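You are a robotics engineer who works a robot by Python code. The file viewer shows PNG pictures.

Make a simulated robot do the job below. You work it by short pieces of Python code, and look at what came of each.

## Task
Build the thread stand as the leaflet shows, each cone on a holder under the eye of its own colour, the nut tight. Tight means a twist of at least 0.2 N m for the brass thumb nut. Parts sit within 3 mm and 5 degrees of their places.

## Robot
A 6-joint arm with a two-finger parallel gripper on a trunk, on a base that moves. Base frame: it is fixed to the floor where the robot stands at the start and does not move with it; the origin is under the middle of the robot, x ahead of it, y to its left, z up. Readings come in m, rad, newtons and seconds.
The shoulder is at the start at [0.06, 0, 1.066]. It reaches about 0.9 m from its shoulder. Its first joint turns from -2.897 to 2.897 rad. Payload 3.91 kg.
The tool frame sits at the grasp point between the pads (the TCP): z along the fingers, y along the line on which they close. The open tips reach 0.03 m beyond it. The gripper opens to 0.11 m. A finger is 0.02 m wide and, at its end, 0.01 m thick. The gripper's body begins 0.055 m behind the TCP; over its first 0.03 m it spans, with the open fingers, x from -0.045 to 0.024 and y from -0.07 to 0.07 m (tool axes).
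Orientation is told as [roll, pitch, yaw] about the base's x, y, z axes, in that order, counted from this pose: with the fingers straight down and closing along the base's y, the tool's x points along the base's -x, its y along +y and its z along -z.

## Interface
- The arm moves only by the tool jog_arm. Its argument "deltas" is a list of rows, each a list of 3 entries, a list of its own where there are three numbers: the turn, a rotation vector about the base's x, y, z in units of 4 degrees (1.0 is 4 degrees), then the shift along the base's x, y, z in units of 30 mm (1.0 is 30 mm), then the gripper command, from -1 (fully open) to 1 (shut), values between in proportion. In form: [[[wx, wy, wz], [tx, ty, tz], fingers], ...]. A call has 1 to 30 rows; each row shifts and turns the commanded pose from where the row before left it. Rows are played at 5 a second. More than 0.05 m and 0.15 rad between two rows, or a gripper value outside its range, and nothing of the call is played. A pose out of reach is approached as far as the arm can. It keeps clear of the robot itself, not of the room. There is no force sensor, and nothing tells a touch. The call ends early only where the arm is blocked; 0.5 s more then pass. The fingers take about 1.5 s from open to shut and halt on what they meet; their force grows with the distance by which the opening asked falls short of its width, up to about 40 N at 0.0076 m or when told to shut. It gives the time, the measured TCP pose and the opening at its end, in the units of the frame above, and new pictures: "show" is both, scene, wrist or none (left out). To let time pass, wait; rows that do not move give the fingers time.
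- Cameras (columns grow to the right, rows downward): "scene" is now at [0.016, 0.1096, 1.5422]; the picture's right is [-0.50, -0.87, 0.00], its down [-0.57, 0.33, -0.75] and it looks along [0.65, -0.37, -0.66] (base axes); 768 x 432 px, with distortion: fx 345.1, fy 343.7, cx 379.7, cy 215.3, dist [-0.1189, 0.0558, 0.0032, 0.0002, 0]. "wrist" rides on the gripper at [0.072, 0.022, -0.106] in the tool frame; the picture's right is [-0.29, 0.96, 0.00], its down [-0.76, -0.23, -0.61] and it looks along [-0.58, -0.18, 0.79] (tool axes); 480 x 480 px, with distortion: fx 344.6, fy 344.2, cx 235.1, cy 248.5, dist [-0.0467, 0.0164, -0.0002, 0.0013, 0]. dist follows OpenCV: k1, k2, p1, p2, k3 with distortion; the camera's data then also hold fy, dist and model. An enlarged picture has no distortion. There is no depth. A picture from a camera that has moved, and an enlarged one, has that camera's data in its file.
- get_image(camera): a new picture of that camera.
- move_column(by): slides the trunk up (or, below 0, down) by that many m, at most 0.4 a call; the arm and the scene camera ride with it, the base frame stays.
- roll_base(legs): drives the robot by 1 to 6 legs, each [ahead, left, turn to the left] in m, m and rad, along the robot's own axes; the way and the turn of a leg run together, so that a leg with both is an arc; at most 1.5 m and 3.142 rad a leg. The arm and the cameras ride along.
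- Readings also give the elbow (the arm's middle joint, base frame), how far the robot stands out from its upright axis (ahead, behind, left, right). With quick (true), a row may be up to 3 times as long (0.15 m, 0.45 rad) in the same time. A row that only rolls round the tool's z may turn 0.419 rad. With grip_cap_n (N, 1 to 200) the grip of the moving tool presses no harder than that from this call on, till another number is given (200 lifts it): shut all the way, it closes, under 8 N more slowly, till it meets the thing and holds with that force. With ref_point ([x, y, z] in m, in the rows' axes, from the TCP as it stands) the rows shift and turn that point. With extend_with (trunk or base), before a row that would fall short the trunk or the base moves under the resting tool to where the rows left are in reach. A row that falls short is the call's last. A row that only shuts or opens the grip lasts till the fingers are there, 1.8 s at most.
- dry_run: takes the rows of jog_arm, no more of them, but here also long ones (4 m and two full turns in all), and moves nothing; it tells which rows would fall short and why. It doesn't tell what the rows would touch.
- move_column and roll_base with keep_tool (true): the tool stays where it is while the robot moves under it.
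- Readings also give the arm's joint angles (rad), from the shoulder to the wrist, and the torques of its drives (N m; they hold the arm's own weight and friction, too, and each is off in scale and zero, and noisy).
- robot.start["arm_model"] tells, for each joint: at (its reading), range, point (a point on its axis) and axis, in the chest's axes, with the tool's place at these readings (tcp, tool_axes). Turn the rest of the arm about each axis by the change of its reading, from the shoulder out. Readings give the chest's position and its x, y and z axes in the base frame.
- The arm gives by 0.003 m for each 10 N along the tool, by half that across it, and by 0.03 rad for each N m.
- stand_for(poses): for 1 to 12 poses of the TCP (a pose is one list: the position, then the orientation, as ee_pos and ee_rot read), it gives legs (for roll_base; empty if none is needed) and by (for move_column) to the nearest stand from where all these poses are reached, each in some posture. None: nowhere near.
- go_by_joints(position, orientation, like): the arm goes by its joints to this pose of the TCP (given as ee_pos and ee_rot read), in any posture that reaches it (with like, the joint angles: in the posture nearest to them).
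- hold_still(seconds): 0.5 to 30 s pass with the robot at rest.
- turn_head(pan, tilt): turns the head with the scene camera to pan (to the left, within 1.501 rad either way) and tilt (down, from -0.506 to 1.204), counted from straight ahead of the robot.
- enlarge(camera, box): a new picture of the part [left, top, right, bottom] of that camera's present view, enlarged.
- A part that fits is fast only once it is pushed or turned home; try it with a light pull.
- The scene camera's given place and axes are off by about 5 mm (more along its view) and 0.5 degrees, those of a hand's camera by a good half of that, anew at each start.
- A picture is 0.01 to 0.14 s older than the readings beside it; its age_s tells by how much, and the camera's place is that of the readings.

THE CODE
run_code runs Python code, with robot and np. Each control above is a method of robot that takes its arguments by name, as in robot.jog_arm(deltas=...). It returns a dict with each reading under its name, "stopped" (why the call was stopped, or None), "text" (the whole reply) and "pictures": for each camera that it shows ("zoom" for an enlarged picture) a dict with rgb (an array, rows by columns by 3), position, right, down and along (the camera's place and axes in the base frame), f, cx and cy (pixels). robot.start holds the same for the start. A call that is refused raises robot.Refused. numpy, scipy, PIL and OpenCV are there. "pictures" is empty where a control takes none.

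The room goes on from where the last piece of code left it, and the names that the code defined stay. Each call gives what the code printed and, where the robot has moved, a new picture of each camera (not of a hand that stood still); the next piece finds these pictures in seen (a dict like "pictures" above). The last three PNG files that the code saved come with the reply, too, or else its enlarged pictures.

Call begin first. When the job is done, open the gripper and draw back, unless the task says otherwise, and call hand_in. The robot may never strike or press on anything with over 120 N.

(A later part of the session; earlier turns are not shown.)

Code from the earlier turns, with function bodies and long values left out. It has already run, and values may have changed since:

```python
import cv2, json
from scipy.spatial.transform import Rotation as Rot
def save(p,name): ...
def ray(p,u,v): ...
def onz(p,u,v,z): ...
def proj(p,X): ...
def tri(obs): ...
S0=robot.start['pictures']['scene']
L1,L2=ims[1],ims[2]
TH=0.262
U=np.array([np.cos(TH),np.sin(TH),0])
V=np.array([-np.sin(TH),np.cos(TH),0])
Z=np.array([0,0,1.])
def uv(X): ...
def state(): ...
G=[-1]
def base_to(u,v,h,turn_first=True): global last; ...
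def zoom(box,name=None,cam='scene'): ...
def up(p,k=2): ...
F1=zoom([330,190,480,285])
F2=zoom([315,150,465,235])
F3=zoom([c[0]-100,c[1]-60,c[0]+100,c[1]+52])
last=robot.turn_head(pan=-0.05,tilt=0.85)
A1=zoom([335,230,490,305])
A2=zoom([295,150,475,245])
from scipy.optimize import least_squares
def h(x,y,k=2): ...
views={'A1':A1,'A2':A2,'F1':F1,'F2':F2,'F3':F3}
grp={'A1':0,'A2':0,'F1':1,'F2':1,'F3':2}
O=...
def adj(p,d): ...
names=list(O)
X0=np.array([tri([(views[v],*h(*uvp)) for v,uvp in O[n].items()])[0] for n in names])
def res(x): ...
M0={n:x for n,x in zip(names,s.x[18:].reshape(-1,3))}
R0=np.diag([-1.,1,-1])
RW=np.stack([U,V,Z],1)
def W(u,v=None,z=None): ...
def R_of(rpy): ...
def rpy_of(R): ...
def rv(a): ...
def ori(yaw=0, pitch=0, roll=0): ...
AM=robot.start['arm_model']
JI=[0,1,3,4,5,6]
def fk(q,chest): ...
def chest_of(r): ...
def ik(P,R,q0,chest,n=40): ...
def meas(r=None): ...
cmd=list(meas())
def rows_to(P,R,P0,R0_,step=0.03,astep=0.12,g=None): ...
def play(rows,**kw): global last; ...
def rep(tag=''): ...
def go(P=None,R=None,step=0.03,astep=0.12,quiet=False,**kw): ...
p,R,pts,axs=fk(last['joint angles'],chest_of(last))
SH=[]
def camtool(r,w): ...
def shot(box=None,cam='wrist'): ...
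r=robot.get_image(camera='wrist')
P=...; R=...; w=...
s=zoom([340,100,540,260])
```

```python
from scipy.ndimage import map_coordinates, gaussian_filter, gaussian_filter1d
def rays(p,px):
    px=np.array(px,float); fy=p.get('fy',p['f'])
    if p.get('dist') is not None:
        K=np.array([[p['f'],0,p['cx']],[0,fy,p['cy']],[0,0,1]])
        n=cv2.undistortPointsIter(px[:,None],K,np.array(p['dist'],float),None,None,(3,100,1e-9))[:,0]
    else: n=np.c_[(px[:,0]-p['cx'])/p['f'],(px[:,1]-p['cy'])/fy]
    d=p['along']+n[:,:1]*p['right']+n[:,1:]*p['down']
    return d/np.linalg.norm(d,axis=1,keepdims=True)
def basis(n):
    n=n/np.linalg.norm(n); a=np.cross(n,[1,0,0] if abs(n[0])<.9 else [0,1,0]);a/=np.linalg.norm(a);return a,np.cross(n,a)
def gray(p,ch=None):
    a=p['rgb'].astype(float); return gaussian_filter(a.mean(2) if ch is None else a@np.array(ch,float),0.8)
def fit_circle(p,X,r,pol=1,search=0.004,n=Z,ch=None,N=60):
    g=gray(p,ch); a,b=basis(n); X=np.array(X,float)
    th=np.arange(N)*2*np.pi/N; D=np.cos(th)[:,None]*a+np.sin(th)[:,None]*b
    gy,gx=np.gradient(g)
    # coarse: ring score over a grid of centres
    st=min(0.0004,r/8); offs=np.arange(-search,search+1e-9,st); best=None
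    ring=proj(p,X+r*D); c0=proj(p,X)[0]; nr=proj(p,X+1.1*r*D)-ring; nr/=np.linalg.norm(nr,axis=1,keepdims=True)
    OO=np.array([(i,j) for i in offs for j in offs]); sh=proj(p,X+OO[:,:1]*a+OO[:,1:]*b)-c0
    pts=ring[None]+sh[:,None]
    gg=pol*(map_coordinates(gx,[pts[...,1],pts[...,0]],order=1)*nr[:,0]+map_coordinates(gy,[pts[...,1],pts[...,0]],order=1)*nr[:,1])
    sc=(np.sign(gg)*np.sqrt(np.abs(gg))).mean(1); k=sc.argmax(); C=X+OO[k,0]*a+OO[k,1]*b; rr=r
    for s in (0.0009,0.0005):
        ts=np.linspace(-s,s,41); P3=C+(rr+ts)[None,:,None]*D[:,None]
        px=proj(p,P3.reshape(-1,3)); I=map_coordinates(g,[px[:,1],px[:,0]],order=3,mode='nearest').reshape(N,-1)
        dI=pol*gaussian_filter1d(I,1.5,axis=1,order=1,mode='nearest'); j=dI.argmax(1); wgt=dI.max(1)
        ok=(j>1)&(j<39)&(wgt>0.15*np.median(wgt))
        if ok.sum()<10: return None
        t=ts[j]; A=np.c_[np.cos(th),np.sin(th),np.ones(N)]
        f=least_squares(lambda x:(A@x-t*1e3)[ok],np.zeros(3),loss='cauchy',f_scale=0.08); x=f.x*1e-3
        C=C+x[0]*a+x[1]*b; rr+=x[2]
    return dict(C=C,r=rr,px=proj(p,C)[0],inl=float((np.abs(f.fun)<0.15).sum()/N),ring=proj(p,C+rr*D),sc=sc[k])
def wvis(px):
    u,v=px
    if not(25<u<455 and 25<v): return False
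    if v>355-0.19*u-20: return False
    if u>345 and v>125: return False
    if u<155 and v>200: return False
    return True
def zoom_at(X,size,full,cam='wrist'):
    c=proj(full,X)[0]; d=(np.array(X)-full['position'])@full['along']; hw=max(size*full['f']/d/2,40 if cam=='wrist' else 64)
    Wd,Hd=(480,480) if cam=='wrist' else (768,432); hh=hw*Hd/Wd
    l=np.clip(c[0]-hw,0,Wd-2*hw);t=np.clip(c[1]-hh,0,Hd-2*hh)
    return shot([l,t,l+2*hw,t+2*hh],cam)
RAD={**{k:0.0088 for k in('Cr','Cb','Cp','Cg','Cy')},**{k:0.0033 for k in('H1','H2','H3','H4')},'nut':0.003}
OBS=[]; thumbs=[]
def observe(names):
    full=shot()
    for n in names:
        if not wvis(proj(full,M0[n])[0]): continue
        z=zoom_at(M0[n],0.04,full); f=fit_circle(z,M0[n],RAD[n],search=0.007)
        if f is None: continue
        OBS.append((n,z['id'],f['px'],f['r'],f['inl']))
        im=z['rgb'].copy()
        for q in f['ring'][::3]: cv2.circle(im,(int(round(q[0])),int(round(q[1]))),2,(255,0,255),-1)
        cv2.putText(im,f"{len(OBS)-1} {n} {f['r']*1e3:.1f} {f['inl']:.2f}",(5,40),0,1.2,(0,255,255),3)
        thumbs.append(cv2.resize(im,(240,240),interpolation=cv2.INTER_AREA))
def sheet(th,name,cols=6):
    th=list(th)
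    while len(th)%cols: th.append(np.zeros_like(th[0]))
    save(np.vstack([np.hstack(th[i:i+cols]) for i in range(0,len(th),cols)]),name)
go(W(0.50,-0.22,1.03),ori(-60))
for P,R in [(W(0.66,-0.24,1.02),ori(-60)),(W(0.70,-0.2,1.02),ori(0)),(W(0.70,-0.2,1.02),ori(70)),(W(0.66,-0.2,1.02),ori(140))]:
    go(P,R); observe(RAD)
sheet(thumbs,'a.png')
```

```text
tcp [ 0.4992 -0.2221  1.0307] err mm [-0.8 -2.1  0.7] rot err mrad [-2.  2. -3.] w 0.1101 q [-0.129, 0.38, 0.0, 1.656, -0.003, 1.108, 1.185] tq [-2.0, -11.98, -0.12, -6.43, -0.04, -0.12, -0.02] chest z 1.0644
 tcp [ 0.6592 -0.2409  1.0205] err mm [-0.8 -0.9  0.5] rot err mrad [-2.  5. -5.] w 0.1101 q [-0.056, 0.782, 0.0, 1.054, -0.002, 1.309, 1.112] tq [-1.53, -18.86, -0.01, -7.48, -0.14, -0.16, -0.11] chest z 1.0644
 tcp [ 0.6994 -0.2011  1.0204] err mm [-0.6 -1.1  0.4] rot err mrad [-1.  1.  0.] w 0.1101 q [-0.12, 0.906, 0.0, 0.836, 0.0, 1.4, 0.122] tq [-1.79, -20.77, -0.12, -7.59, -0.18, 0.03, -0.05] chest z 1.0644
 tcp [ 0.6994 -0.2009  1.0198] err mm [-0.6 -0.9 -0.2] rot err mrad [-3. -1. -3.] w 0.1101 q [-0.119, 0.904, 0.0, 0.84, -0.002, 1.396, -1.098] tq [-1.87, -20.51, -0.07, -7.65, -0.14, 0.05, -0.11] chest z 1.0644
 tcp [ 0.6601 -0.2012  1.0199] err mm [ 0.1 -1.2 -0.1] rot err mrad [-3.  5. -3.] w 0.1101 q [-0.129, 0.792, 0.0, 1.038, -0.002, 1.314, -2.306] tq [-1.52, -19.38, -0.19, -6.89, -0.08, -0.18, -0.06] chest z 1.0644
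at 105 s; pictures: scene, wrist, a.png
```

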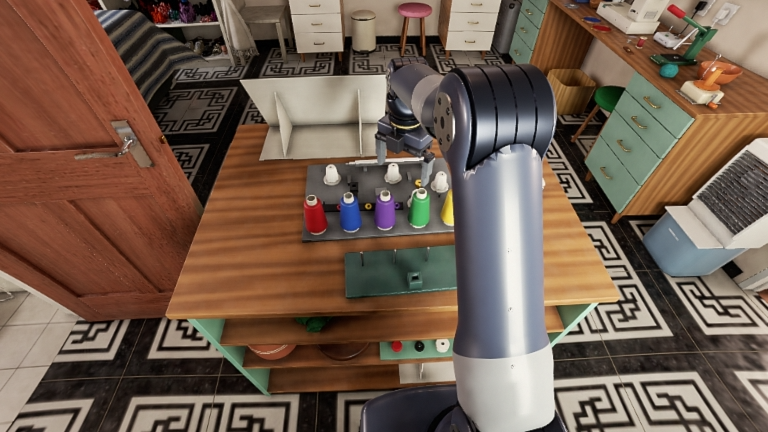

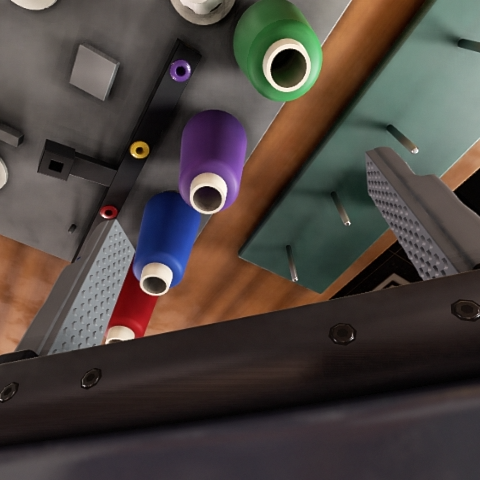

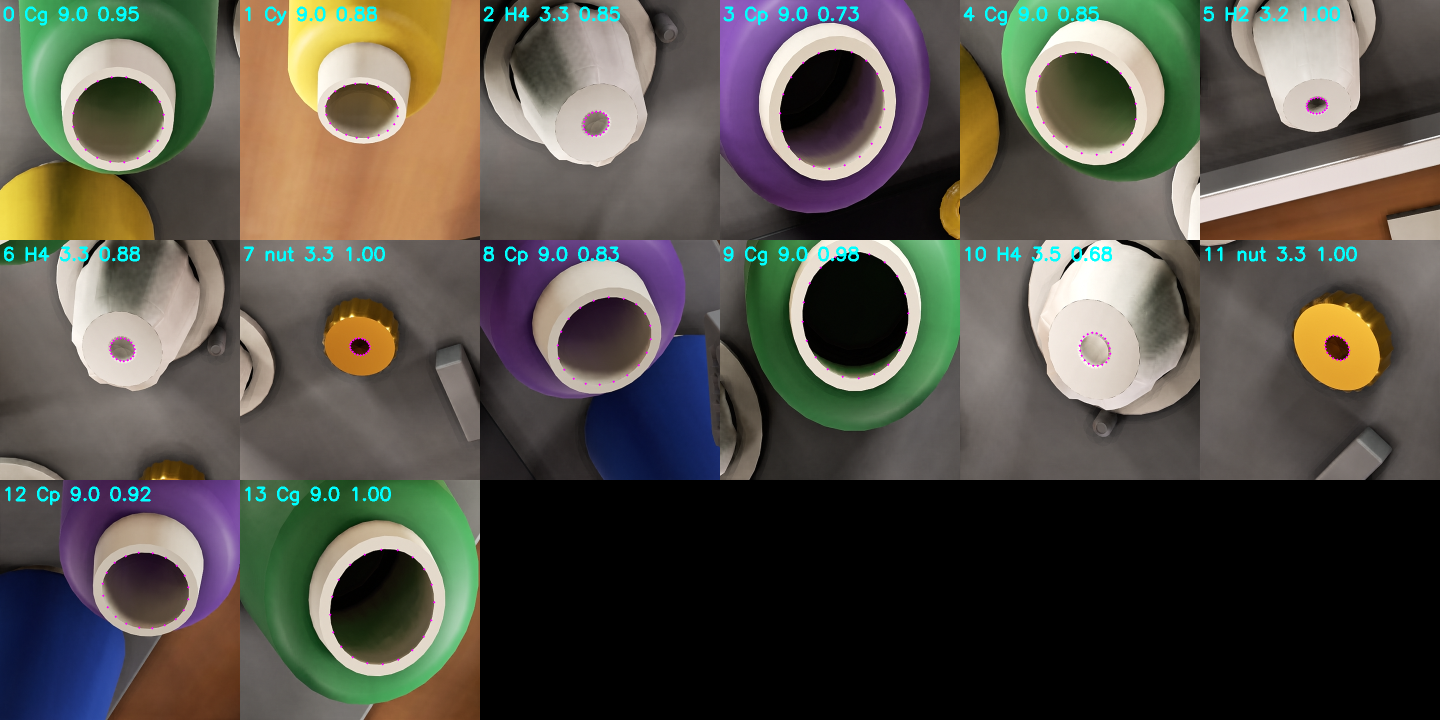

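```python
RAD={**{k:0.009 for k in('Cr','Cb','Cp','Cg','Cy')},**{k:0.0033 for k in('H1','H2','H3','H4')},'nut':0.0033}
thumbs=[]
poses=[(W(0.72,-0.22,1.03),ori(160,-20)),(W(0.70,-0.10,1.03),ori(100,-15)),(W(0.72,-0.28,1.03),ori(90,10)),(W(0.62,-0.28,1.02),ori(20,0)),(W(0.62,-0.08,1.02),ori(0,0)),(W(0.78,-0.06,1.02),ori(0,20)),(W(0.80,-0.25,1.02),ori(0,20)),(W(0.76,-0.25,1.02),ori(-70,0,15)),(W(0.70,-0.12,1.03),ori(-120,-10,5))]
q=last['joint angles']
for P,R in poses:
    q,e=ik(P,R,q,chest_of(last)); print(q.round(2),round(e,4))
```

```text
[-0.14  0.78  0.    1.07 -0.19  0.99 -2.57] 0.0
[-0.37  1.    0.    0.65 -0.26  1.54 -1.36] 0.0
[ 0.07  0.96  0.    0.72  0.18  1.48 -1.66] 0.0
[ 0.02  0.68  0.    1.24  0.    1.22 -0.36] 0.0
[-0.36  0.77  0.    1.09  0.    1.29  0.36] 0.0
[-0.34  1.06  0.    0.58 -0.12  1.17  0.37] 0.0
[-0.03  1.    0.    0.69 -0.01  1.09  0.04] 0.0
[-0.01  0.93  0.    0.81  0.1   1.15  1.2 ] 0.0
[-0.23  0.84  0.    0.95  0.07  1.18  2.31] 0.0
at 105 s; pictures: none, as the robot has not moved
```

```python
def path(P,R,**kw):
    # split large turns so that the way does not flip
    return go(P,R,**kw)
for i,(P,R) in enumerate(poses):
    go(P,R,quiet=True); observe(RAD)
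sheet(thumbs,'a.png',8)
def corr(p,d):
    C=np.stack([p['right'],p['down'],p['along']],1); q=dict(p)
    q['position']=p['position']+C@d[:3]; C2=C@rv(d[3:])
    q['right'],q['down'],q['along']=C2.T
    return q
def calib(obs):
    nm=sorted({o[0] for o in obs}); 
    def res(x):
        X=dict(zip(nm,x[6:].reshape(-1,3))); out=[]
        for n,i,px,r,inl in obs:
            p=corr(SH[i],x[:6]); d=(X[n]-p['position'])@p['along']
            out+=list((proj(p,X[n])[0]-px)*d/p['f']*1e3)
        for n in nm: out+=list((X[n]-M0[n])*1e3/30)
        return np.array(out)
    s=least_squares(res,np.r_[np.zeros(6),np.array([M0[n] for n in nm]).ravel()],x_scale=0.001,loss='soft_l1',f_scale=0.5)
    return s,dict(zip(nm,s.x[6:].reshape(-1,3)))
good=[o for o in OBS if o[4]>0.6]
s,X1=calib(good); print(s.x[:6].round(5), np.sqrt(np.mean(s.fun[:2*len(good)]**2)))
for o,e in zip(good,s.fun.reshape(-1)[:2*len(good)].reshape(-1,2)): print(o[0],o[1],e.round(2),end='; ')
for n in X1: print(n,uv(X1[n]).round(4),uv(X1[n]-M0[n]).round(4))
```

```text
[-0.00165 -0.00325  0.0011  -0.00169  0.00116 -0.00595] 0.3088931157772197
Cg 5 [-0.68 -0.03]; Cy 6 [0.   0.01]; H4 7 [-0.63  0.06]; Cp 9 [0.27 0.3 ]; Cg 10 [0.06 0.43]; H2 11 [0.23 0.26]; H4 12 [0.05 0.54]; nut 13 [0.14 0.77]; Cp 15 [0.35 0.09]; Cg 16 [ 0.49 -0.01]; H4 17 [0.41 0.07]; nut 18 [ 0.62 -0.28]; Cp 20 [ 0.13 -0.45]; Cg 21 [ 0.55 -0.68]; Cg 23 [-0.23 -0.14]; H2 24 [ 0.35 -0.18]; H4 25 [-0.24 -0.42]; nut 26 [ 0.12 -0.13]; Cb 28 [-0.01 -0.19]; Cp 29 [ 0.05 -0.11]; Cg 33 [-0.25  0.56]; H3 34 [-0.4   0.21]; H4 35 [-0.31  0.21]; nut 36 [-0.38  0.12]; Cg 38 [ 0.11 -0.19]; H3 39 [-0.04 -0.13]; H4 40 [ 0.04 -0.32]; nut 41 [ 0.09 -0.2 ]; Cb 43 [-0.17  0.1 ]; H1 45 [0.   0.01]; H2 48 [ 0.34 -0.36]; H3 49 [ 0.18 -0.01]; nut 50 [0.3 0. ]; H2 52 [-0.65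  0.13]; H3 53 [-0.43  0.14]; H4 54 [-0.32  0.21]; nut 55 [-0.37  0.25]; Cb 57 [-0.35 -0.17]; Cp 58 [-0.13  0.02]; H2 59 [ 0.37 -0.23]; Cb [ 0.6533 -0.0722  0.9263] [-0.0027 -0.0012 -0.0102]
Cg [ 0.6612 -0.2515  0.9264] [-0.0026 -0.0019 -0.0097]
Cp [ 0.6572 -0.1618  0.9253] [-0.0027 -0.0016 -0.011 ]
Cy [ 0.6653 -0.3352  0.9322] [-0.0024  0.0036 -0.0035]
H1 [ 0.8324 -0.0128  0.8669] [-0.0071 -0.0008 -0.005 ]
H2 [ 0.8359 -0.1957  0.8595] [-0.0017 -0.0012 -0.0115]
H3 [ 0.7941 -0.3314  0.8609] [-0.002  -0.0019 -0.0096]
H4 [ 0.7244 -0.2551  0.8609] [-0.002  -0.0019 -0.0095]
nut [ 0.7967 -0.2706  0.8267] [-0.0021 -0.0017 -0.0105]
at 124 s; pictures: scene, wrist, a.png
```

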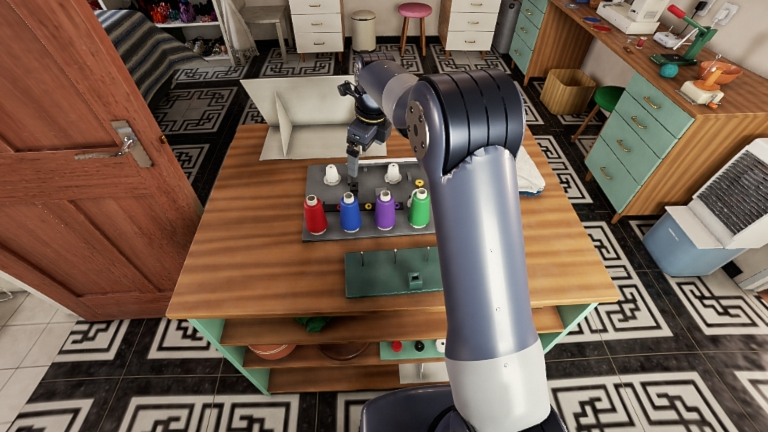

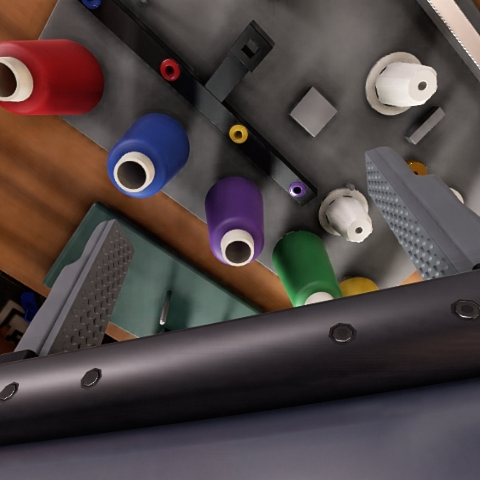

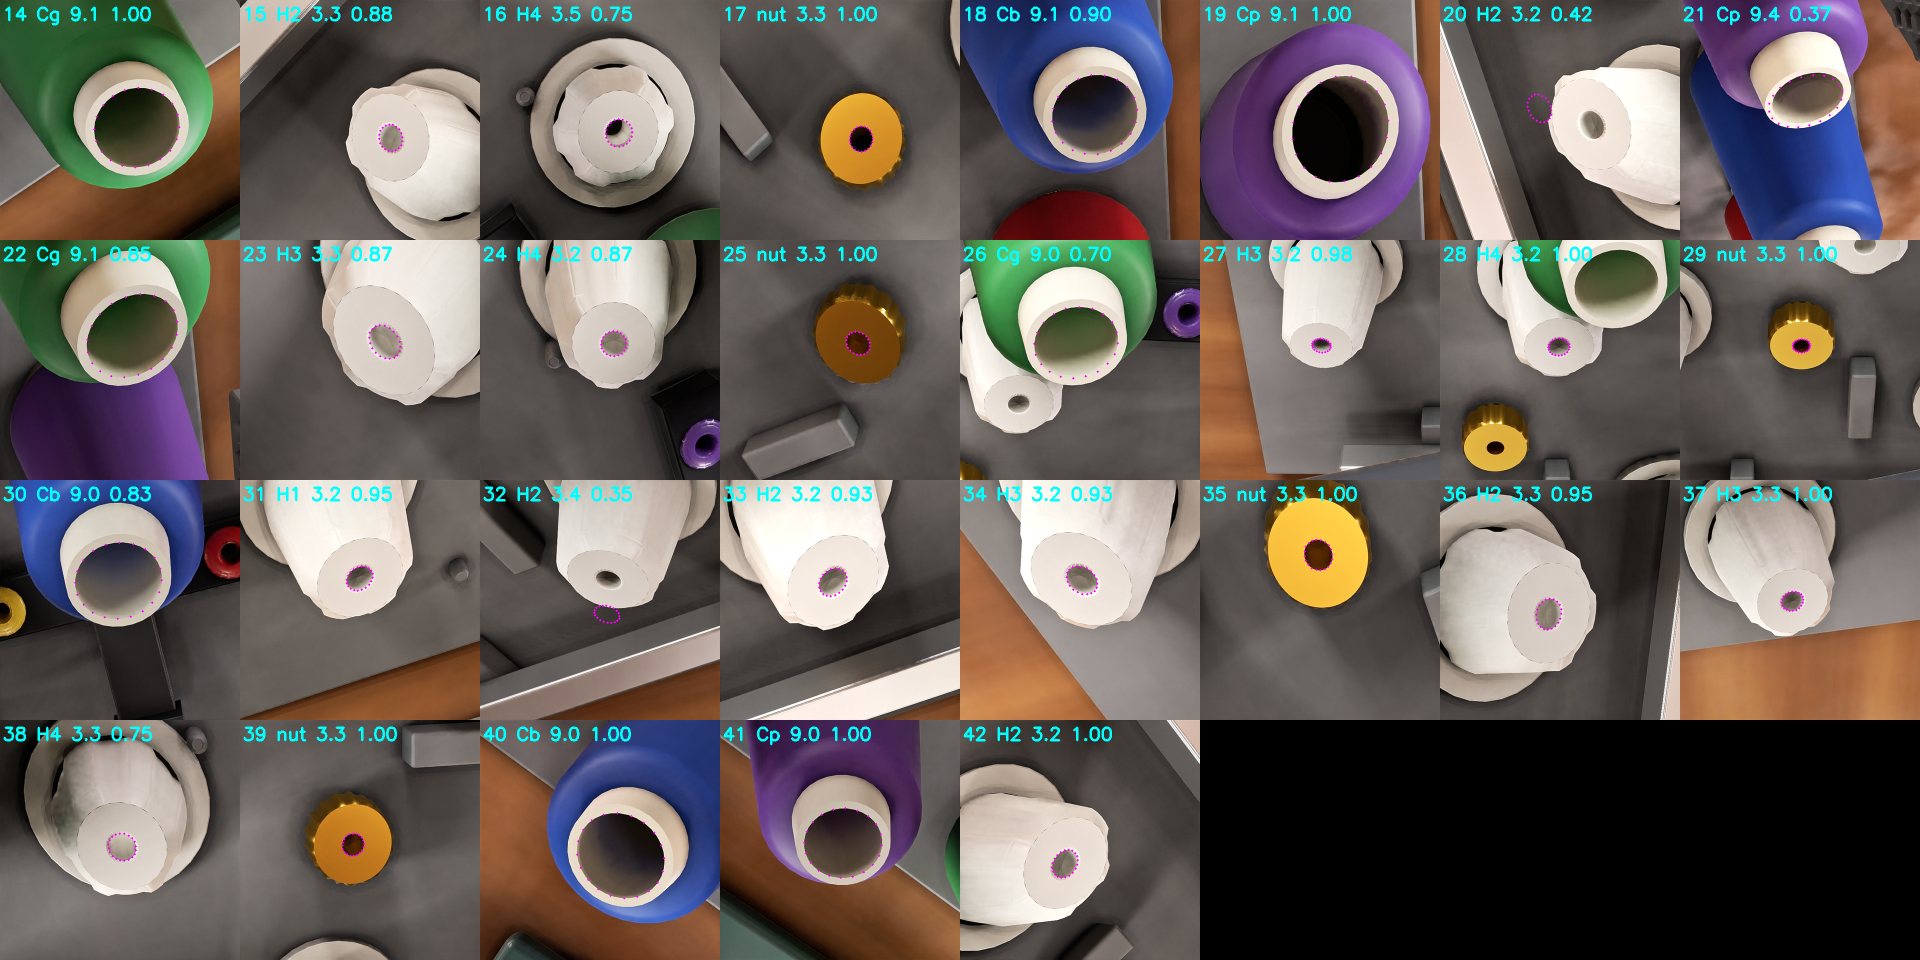

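```python
def campose(p): return np.array(p['position']),np.stack([p['right'],p['down'],p['along']],1)
def orth(R): u,s,vt=np.linalg.svd(R); return u@vt
wr=[p for p in SH if p['cam']=='wrist']
def toolpose(p,src):
    r=p['r']
    if src=='ee': return meas(r)
    if src=='fk': a=fk(r['joint angles'],chest_of(r)); return a[0],orth(a[1])
    if src=='cam':
        c,C=campose(p); R=orth(C)@CR.T; return c-R@CT,R
CT=np.mean([toolpose(p,'ee')[1].T@(campose(p)[0]-toolpose(p,'ee')[0]) for p in wr],0)
CR=orth(np.mean([toolpose(p,'ee')[1].T@campose(p)[1] for p in wr],0))
print(CT)
def fuse(p,wp,wr_):
    T=[toolpose(p,s) for s in('cam','ee','fk')]
    return sum(w*t[0] for w,t in zip(wp,T)),orth(sum(w*t[1] for w,t in zip(wr_,T)))
def withpose(p,P,R):
    q=dict(p);q['position']=P+R@CT;q['right'],q['down'],q['along']=(R@CR).T;return q
def calib(obs,cams):
    nm=sorted({o[0] for o in obs}); 
    def res(x):
        X=dict(zip(nm,x[6:].reshape(-1,3))); out=[]
        for n,i,px,r,inl in obs:
            p=corr(cams[i],x[:6]); d=(X[n]-p['position'])@p['along']
            out+=list((proj(p,X[n])[0]-px)*d/p['f']*1e3)
        for n in nm: out+=list((X[n]-M0[n])*1e3/100)
        return np.array(out)
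    s=least_squares(res,np.r_[np.zeros(6),np.array([M0[n] for n in nm]).ravel()],x_scale=0.001)
    return s,dict(zip(nm,s.x[6:].reshape(-1,3)))
for wp,wr_ in [((1,0,0),(1,0,0)),((0,1,0),(0,1,0)),((0,0,1),(0,0,1)),((.5,0,.5),(.5,0,.5)),((.4,.2,.4),(.45,.1,.45))]:
    cams={o[1]:withpose(SH[o[1]],*fuse(SH[o[1]],wp,wr_)) for o in good}
    s,X1=calib(good,cams); rms=np.sqrt(np.mean(s.fun[:2*len(good)]**2))
    cov=np.linalg.inv(s.jac.T@s.jac)*rms**2
    print(wp,round(rms,3),(s.x[:6]*1e3).round(1),(np.sqrt(np.diag(cov))[:6]*1e3).round(1),uv(X1['Cg']).round(4))
for p in [SH[i] for i in (5,6,9,10,15,16)]: print(p['position'],p['along'],p['r']['ee_pos'])
```

```text
[ 0.07199243  0.02245774 -0.10572266]
(1, 0, 0) 0.307 [-1.7 -3.5  1.2 -2.2  1.2 -6. ] [0.3 0.5 0.3 1.6 1.1 0.9] [ 0.6613 -0.2515  0.9261]
(0, 1, 0) 0.474 [-1.8 -3.7  2.   0.2  1.  -3.9] [0.5 0.8 0.5 2.5 1.6 1.4] [ 0.6616 -0.2515  0.9244]
(0, 0, 1) 0.486 [-3.2 -4.8  0.4 -7.8  6.8 -4.7] [0.5 0.8 0.5 2.6 1.7 1.5] [ 0.6616 -0.2519  0.9259]
(0.5, 0, 0.5) 0.28 [-2.5 -4.2  0.8 -5.1  4.  -5.4] [0.3 0.5 0.3 1.5 1.  0.8] [ 0.6614 -0.2517  0.926 ]
(0.4, 0.2, 0.4) 0.212 [-2.4 -4.1  1.  -4.2  3.6 -5. ] [0.2 0.4 0.2 1.1 0.7 0.6] [ 0.6615 -0.2517  0.9257]
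[0.6653 0.0055 1.1263] [ 0.2815 -0.54   -0.7932] [0.6991, -0.0619, 1.0205]
[0.6653 0.0055 1.1263] [ 0.2815 -0.54   -0.7932] [0.6991, -0.0619, 1.0205]
[ 0.6515 -0.0103  1.1259] [ 0.6052 -0.0202 -0.7959] [0.7276, -0.0131, 1.0204]
[ 0.6515 -0.0103  1.1259] [ 0.6052 -0.0202 -0.7959] [0.7276, -0.0131, 1.0204]
[ 0.6983 -0.0831  1.1257] [ 0.2299  0.5617 -0.7948] [0.7276, -0.0129, 1.0198]
[ 0.6983 -0.0831  1.1257] [ 0.2299  0.5617 -0.7948] [0.7276, -0.0129, 1.0198]
at 124 s; pictures: none, as the robot has not moved
```

```python
DW=s.x[:6].copy()
def tool(p): return fuse(p,(.4,.2,.4),(.45,.1,.45))
def cal(p):
    if p['cam']=='wrist': return corr(withpose(p,*tool(p)),DW)
    return corr(p,DS)
DS=np.zeros(6)
_shot=shot
def shot(box=None,cam='wrist'):
    p=_shot(box,cam); q=cal(p); q['raw']=p
    if cam=='wrist': q['tool']=tool(p)
    return q
M={k:v+W(-0.0022,-0.0019,-0.0102) for k,v in M0.items()}
for n in ('Cb','Cg','Cp','H2','H3','H4','nut'): M[n]=X1[n]
PV=[]
def look(names,size=0.04):
    full=shot(); out={}
    for n in names:
        if wvis(proj(full,M[n])[0]): out[n]=zoom_at(M[n],size,full)
    return out
go(W(0.56,-0.16,1.03),ori(-120),quiet=True)
for P,R in [(W(0.49,-0.19,0.93),ori(-120)),(W(0.515,-0.22,0.93),ori(-10)),(W(0.50,-0.19,0.93),ori(70)),(W(0.47,-0.22,0.94),ori(160))]:
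    if len(PV): go(cmd[0]*[1,1,0]+[0,0,0.97],quiet=True); go(P*[1,1,0]+[0,0,0.97],R,quiet=True)
    else: go(P*[1,1,0]+[0,0,1.0],R,quiet=True)
    go(P,R); PV.append(look(['sock','P1','P2','P3','P4']))
    print(list(PV[-1]))
def mark(p,pts,col=(255,0,255),im=None,r=2):
    im=p['rgb'].copy() if im is None else im
    for q in proj(p,pts): cv2.circle(im,(int(round(q[0]*16)),int(round(q[1]*16))),r*16,col,-1,cv2.LINE_AA,4)
    return im
sheet([mark(d['sock'],M['sock']) for d in PV if 'sock' in d],'a.png',2)
sheet([mark(d[n],M[n]) for d in PV for n in d if n!='sock'],'b.png',3)
```

```text
tcp [ 0.4884 -0.1906  0.93  ] err mm [-1.6 -0.6  0. ] rot err mrad [-3. -2. -5.] w 0.1101 q [-0.213, 0.555, 0.0, 1.782, -0.002, 0.805, 2.316] tq [-1.93, -13.83, -0.08, -5.02, -0.06, -0.1, -0.09] chest z 1.0644
['sock', 'P2']
 tcp [ 0.5135 -0.2194  0.9298] err mm [-1.5  0.6 -0.2] rot err mrad [-2.  2. -6.] w 0.1101 q [-0.129, 0.593, 0.0, 1.714, 0.002, 0.836, 0.312] tq [-1.96, -14.45, -0.15, -5.15, -0.07, -0.13, -0.04] chest z 1.0644
['sock', 'P2', 'P3']
 tcp [ 0.4974 -0.1898  0.931 ] err mm [-2.6  0.2  1. ] rot err mrad [-2.  4. -4.] w 0.1101 q [-0.208, 0.572, 0.0, 1.744, 0.0, 0.831, -1.007] tq [-2.15, -14.38, -0.18, -5.25, -0.05, -0.1, -0.1] chest z 1.0644
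['sock', 'P2', 'P3']
 tcp [ 0.4686 -0.22    0.9408] err mm [-1.4  0.   0.8] rot err mrad [-0.  2. -6.] w 0.1101 q [-0.145, 0.483, 0.0, 1.855, -0.002, 0.806, -2.641] tq [-1.93, -12.6, -0.15, -4.97, -0.17, -0.16, -0.03] chest z 1.0644
['sock', 'P2']
at 142 s; pictures: scene, wrist, a.png, b.png
```

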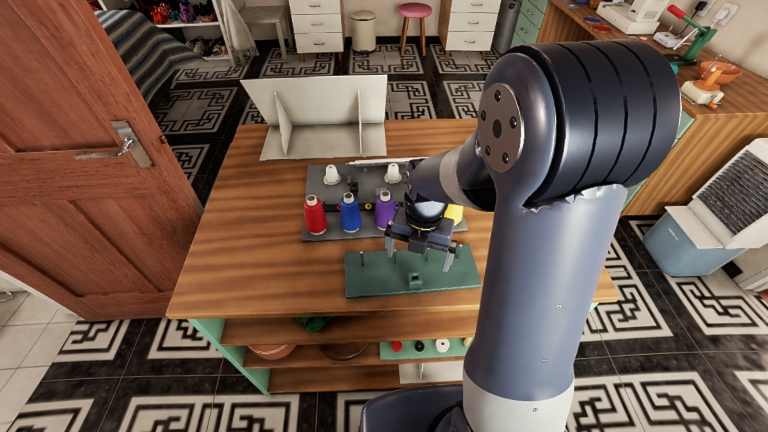

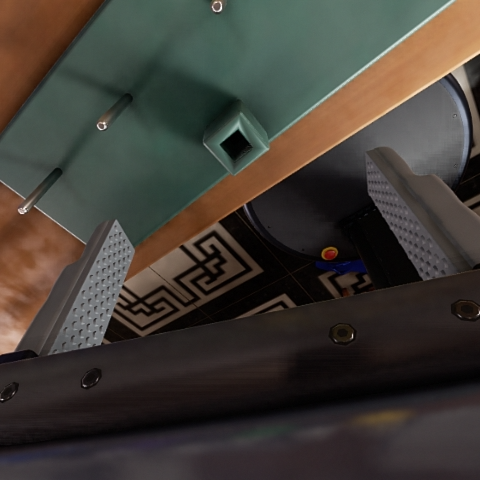

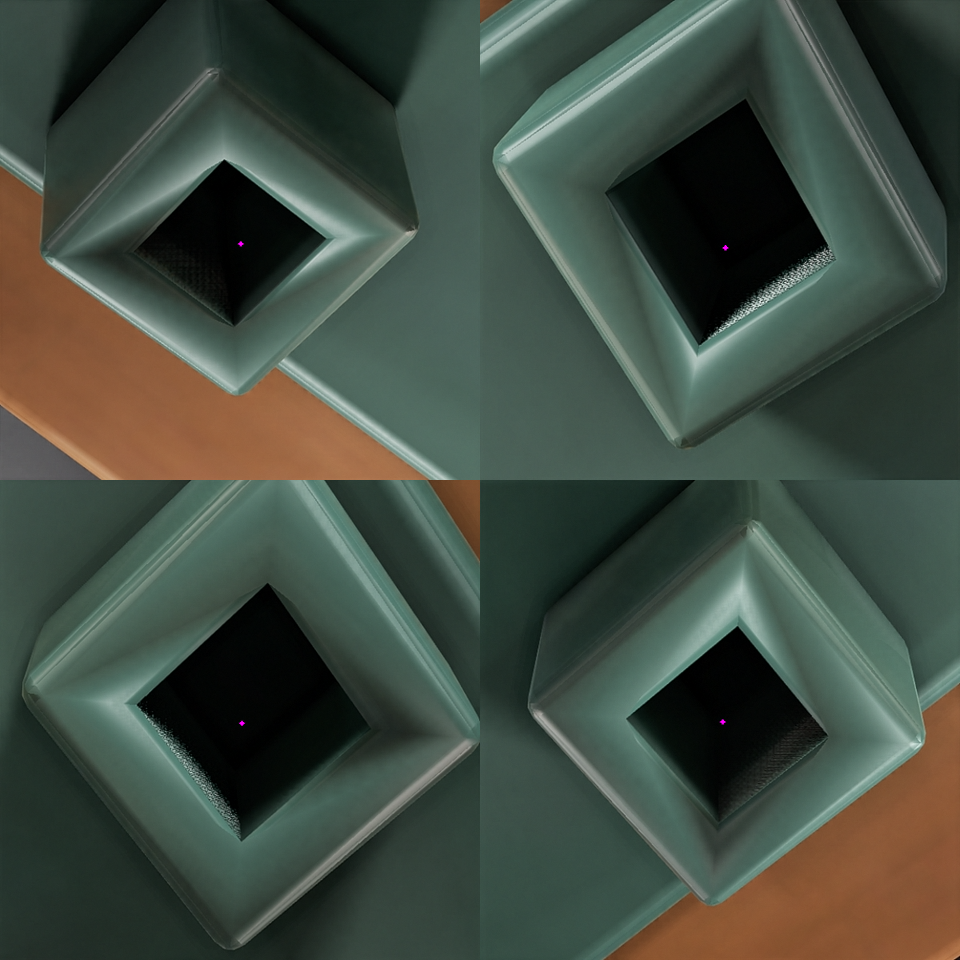

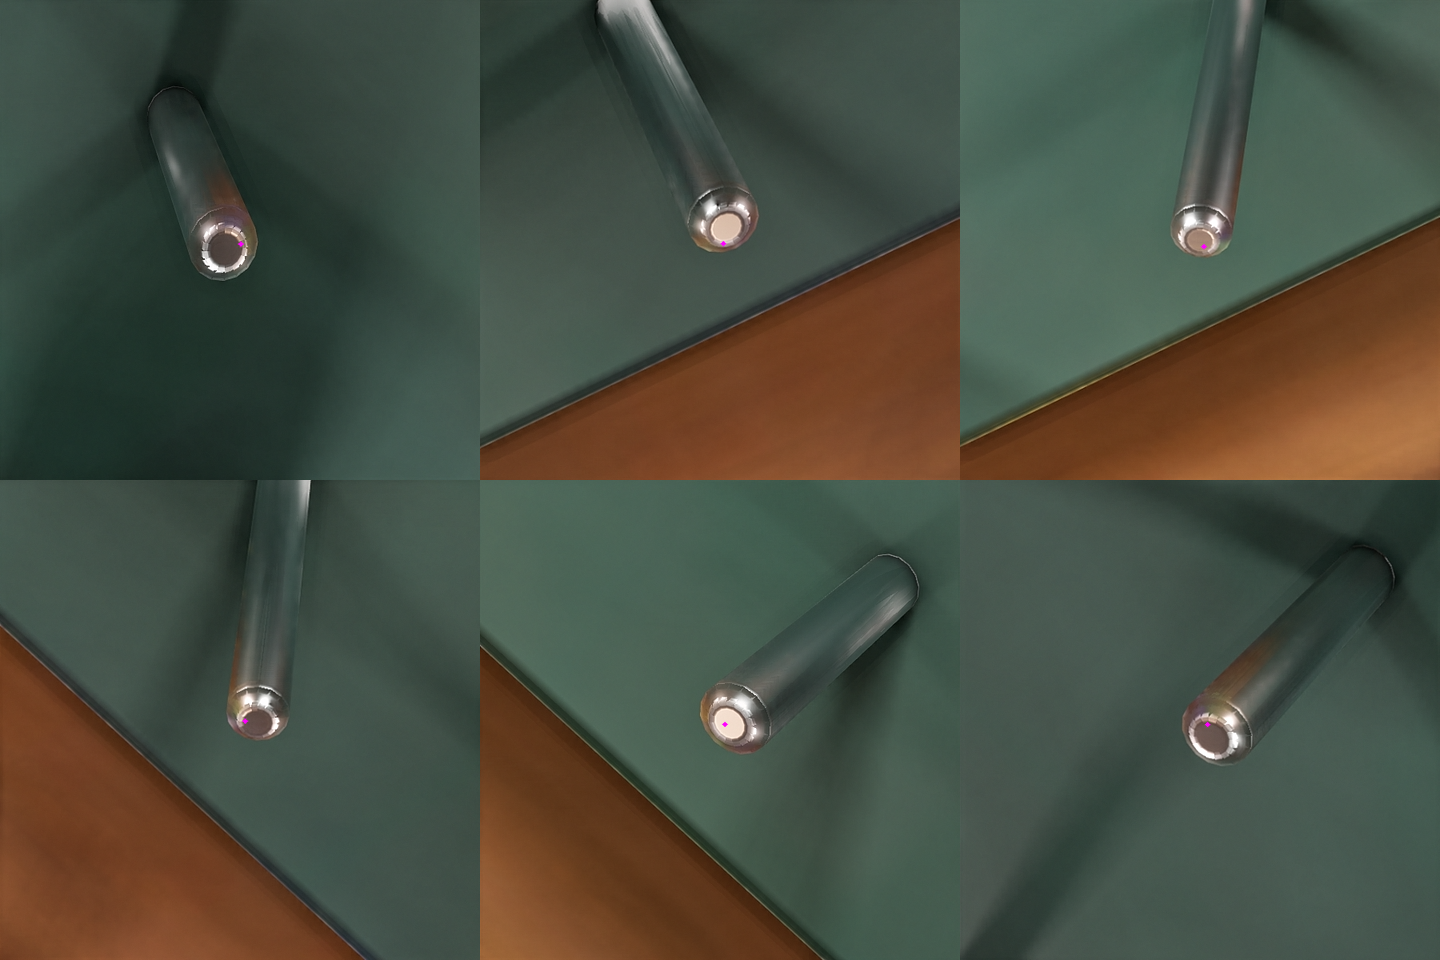

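```python
SC=[[(225,160),(329,238),(234,326),(135,251)],[(266,99),(355,258),(219,346),(128,193)],[(268,104),(371,249),(241,360),(136,224)],[(258,146),(348,256),(238,343),(146,239)]]
def sq(c,yaw,a):
    e1=rv(Z*(TH+yaw))[:,0];e2=np.cross(Z,e1)
    return np.array([c+a/2*(i*e1+j*e2) for i,j in((1,1),(1,-1),(-1,-1),(-1,1))])
def res(x):
    out=[]
    for d,cs in zip(PV,SC):
        p=d['sock'];q=proj(p,sq(x[:3],x[3],x[4]))
        for c in cs:
            k=np.linalg.norm(q-c,axis=1).argmin(); out+=list((q[k]-c)*((x[:3]-p['position'])@p['along'])/p['f']*1e3)
    return out
s=least_squares(res,np.r_[M['sock'],0.048,0.014],x_scale=0.001); print(uv(s.x[:3]).round(4),s.x[3:],np.round(s.fun,2).reshape(4,-1))
M['sock']=s.x[:3].copy()
X,e=tri([(PV[0]['P2'],224,248),(PV[1]['P2'],246,228),(PV[2]['P2'],258,243),(PV[3]['P2'],251,258)]); print(uv(X).round(4),e); M['P2']=X
X,e=tri([(PV[1]['P3'],240,240),(PV[2]['P3'],251,243)]); print(uv(X).round(4),e); M['P3']=X
print(uv(M['P2']-M['P3']), uv((M['P2']+M['P3'])/2-M['sock']))
print('pin base',[uv(tri([(PV[0]['P2'],177,113),(PV[3]['P2'],404,95)])[0]).round(4)])
# scene camera
sob=[('sock',A1,(784,518)),('P2',A1,(589,255)),('P3',A1,(913,231))]+[(n,A2,O[n]['A2']) for n in('H2','H3','nut','Cb','Cp','Cg')]
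def res(d):
    return np.r_[np.concatenate([(proj(corr(p,d),M[n])[0]-h(*c))/0.5 for n,p,c in sob]),d[:3]/0.007,d[3:]/0.009]
s=least_squares(res,np.zeros(6),x_scale=0.001); print(s.x.round(4),s.fun.round(1))
```

```text
[ 0.4698 -0.2197  0.8432] [0.04960326 0.01444473] [[-0.04 -0.22 -0.3  -0.12  0.03 -0.13 -0.16 -0.05]
 [ 0.01  0.3   0.08  0.39  0.05  0.16 -0.17  0.24]
 [ 0.05 -0.27  0.01 -0.24  0.07 -0.14  0.13 -0.17]
 [-0.1   0.17 -0.06  0.2  -0.05  0.11 -0.02  0.06]]
[ 0.5275 -0.1778  0.8702] [0.0001, 0.0002, 0.0002, 0.0001]
[ 0.5314 -0.2554  0.8701] [0.0001, 0.0001]
[-3.93276992e-03  7.76697913e-02  8.36980299e-05] [0.05970346 0.00314589 0.02688661]
pin base [array([ 0.5278, -0.1778,  0.816 ])]
[-0.0025  0.0105  0.0052  0.     -0.0003 -0.0025] [-0.9  2.1 -1.5 -1.3  0.1 -1.9 -0.6  1.2 -0.5 -1.7 -0.3 -0.2  0.7  0.4
  0.7  1.9  2.7 -0.3 -0.4  1.5  0.7  0.  -0.  -0.3]
at 142 s; pictures: none, as the robot has not moved
```

```python
DS=s.x.copy()
PY=0.0503
E1=rv(Z*(TH+PY))[:,0];E2=np.cross(Z,E1)
M['P1']=M['P2']+0.07775*E2; M['P4']=M['P3']-0.07775*E2
for a,b in [((53,200),(403,173)),((222,137),(545,183)),((103,203),(429,187)),((196,163),(511,193)),((144,263),(424,247)),((225,222),(502,254))]:
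    X,e=tri([(S0,*a),(L1,*b)]); print('leaflet',uv(X).round(3),e)
go(W(0.47,-0.22,1.03),quiet=True); go(W(0.50,-0.30,1.05),ori(60),quiet=True); go(W(0.50,-0.42,1.05),ori(-30))
base_to(0.09,-0.08,0); cmd[:]=meas()
last=robot.turn_head(pan=0.0,tilt=1.2)
```

```text
leaflet [1.072 0.237 1.038] [0.002, 0.002]
leaflet [ 1.111 -0.23   1.017] [0.0001, 0.0001]
leaflet [1.066 0.151 0.99 ] [0.004, 0.004]
leaflet [ 1.072 -0.116  0.988] [0.0022, 0.0022]
leaflet [1.048 0.149 0.752] [0.0018, 0.0018]
leaflet [ 1.029 -0.124  0.764] [0.0028, 0.0028]
 tcp [ 0.4978 -0.4188  1.0498] err mm [-2.2  1.2 -0.2] rot err mrad [6. 4. 1.] w 0.1101 q [0.363, 0.407, 0.0, 1.552, 0.003, 1.187, 0.162] tq [-1.99, -13.28, -0.07, -6.81, -0.09, -0.15, -0.1] chest z 1.0643
base [ 0.089 -0.082  0.   ] -0.001 None
at 153 s; pictures: scene, wrist
```

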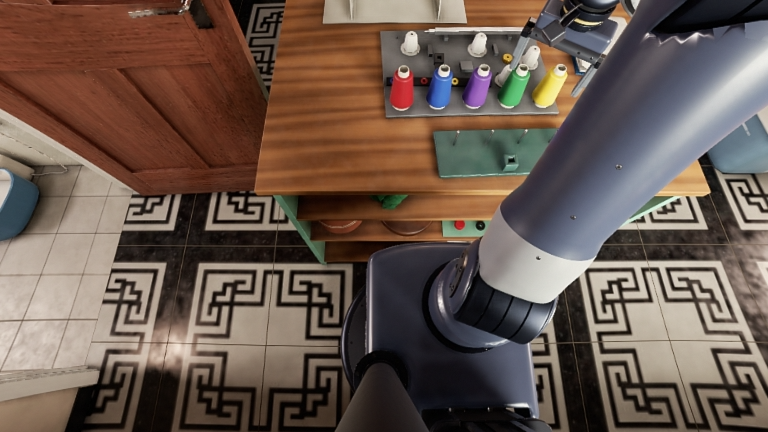

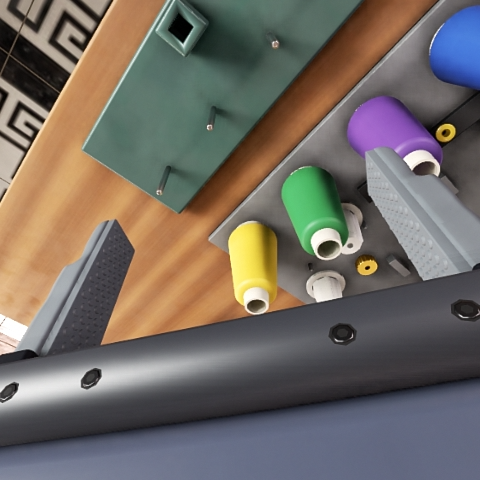

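```python
f=shot(None,'scene')
print(uv(onz(f,323,263,0)),uv(onz(f,355,262,0.06)),uv(onz(f,355,262,0.12)), uv(onz(f,300,194,0.804)))
z=shot([270,180,490,300],'scene'); save(up(z),'a.png')
d=look(['sock','P2','P3','P4'])
sheet([mark(d[n],M[n]) for n in d],'b.png',4)
```

```text
[0.43448108 0.32305388 0.        ] [0.42466522 0.17677044 0.06      ] [0.41035808 0.17248398 0.12      ] [0.40168254 0.24947835 0.804     ]
at 153 s; pictures: a.png, b.png
```

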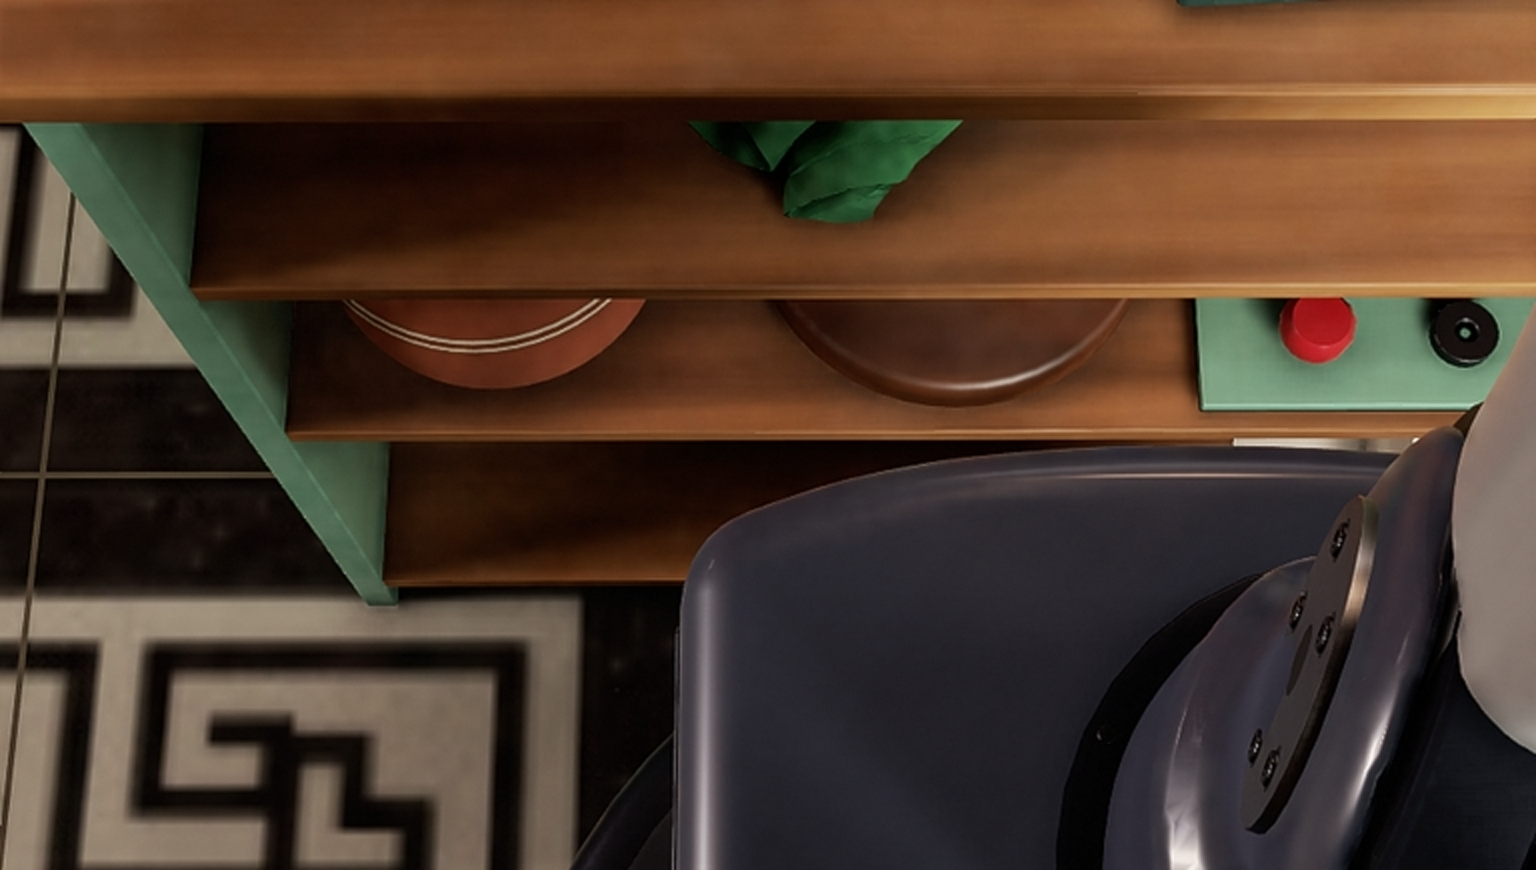

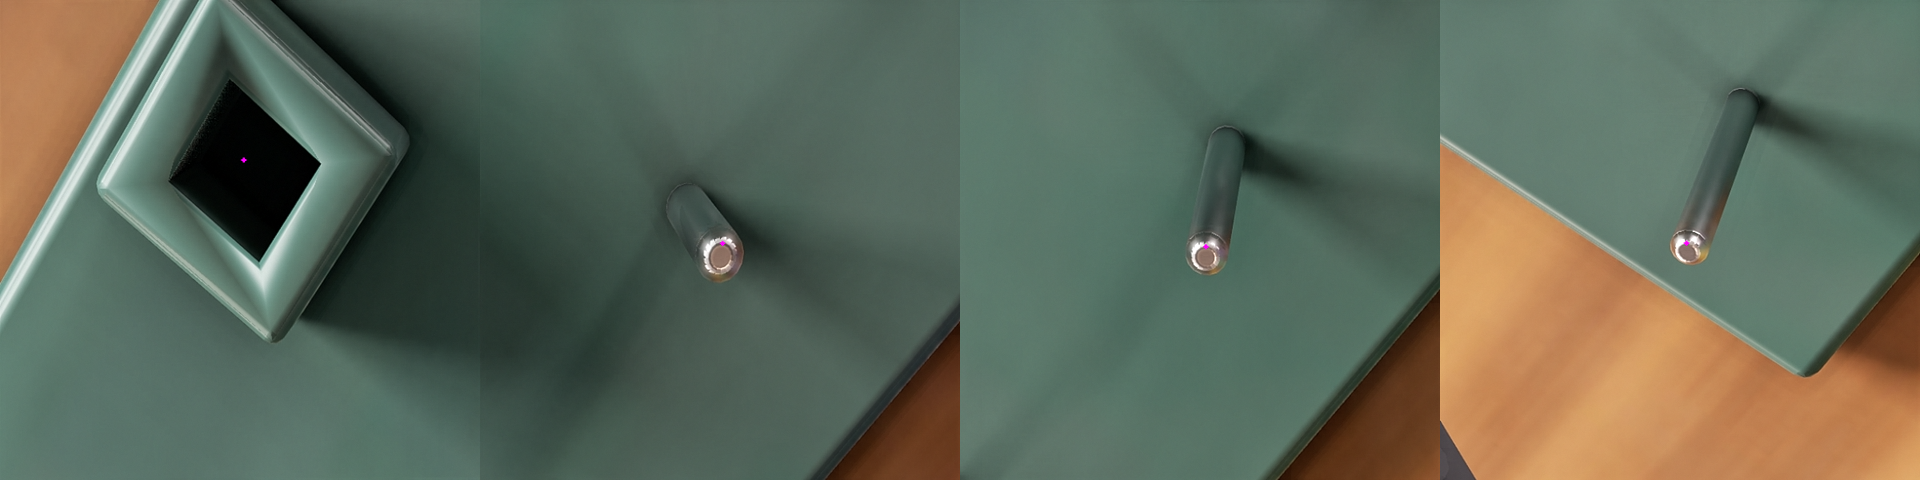

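```python
base_to(0.118,-0.07,0); cmd[:]=meas()
last=robot.turn_head(pan=-0.2,tilt=0.85)
print(last['text'])
pd=M0['shN']-M0['postN']; pd[2]=0; pd/=np.linalg.norm(pd); print(uv(pd))
pyaw=np.degrees(np.arctan2(-uv(pd)[0],uv(pd)[1]))
def post_ori(al,rho): return rv(pd*np.radians(-rho))@ori(-90+pyaw,al)
for al,rho in [(30,0),(30,4),(30,6),(30,8),(30,10)]:
    R=post_ori(al,rho); P=W(0.890,-0.17,0.830)-0.018*R[:,2]
    q,e=ik(P,R,last['joint angles'],chest_of(last),100); print(al,rho,uv(R[:,2]).round(3),q.round(2),round(e,4))
```

```text
base [ 0.121 -0.066  0.   ] -0.002 None
clock: 155.8
ee_pos: [0.6057, -0.0655, 1.049]
ee_rot: [-0.002, 0.003, -0.279]
width: 0.1101
joint angles: [0.361, 0.407, 0.0, 1.553, -0.002, 1.185, 0.176]
joint torques: [-1.48, -12.74, 0.11, -6.99, -0.05, 0.0, -0.08]
elbow: [0.3081, -0.0325, 1.4126]
trunk travel left (down, up): [-0.504, 0.086]
robot x, y, heading: [0.134, -0.0325, 0.26]
stands out: [0.5, 0.296, 0.296, 0.296]
chest position: [0.1349, -0.0358, 1.0632]
chest axes: [[0.9674, 0.2534, -0.0005], [-0.2534, 0.9674, -0.0001], [0.0005, 0.0003, 1.0]]
head pan, tilt: [-0.201, 0.85]
[-0.0430652   0.99907226  0.        ]
30 0 [ 0.022 -0.5   -0.866] [-0.02  1.58  0.    0.09 -0.52  1.46  1.6 ] 0.0032
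30 4 [ 0.082 -0.497 -0.864] [-0.02  1.55  0.    0.17 -0.53  1.37  1.66] 0.0
30 6 [ 0.112 -0.496 -0.861] [-0.02  1.5   0.    0.27 -0.54  1.29  1.7 ] 0.0
30 8 [ 0.142 -0.494 -0.858] [-0.02  1.47  0.    0.35 -0.56  1.23  1.75] 0.0
30 10 [ 0.172 -0.493 -0.853] [-0.02  1.43  0.    0.42 -0.57  1.16  1.79] 0.0
at 156 s; pictures: scene, wrist
```

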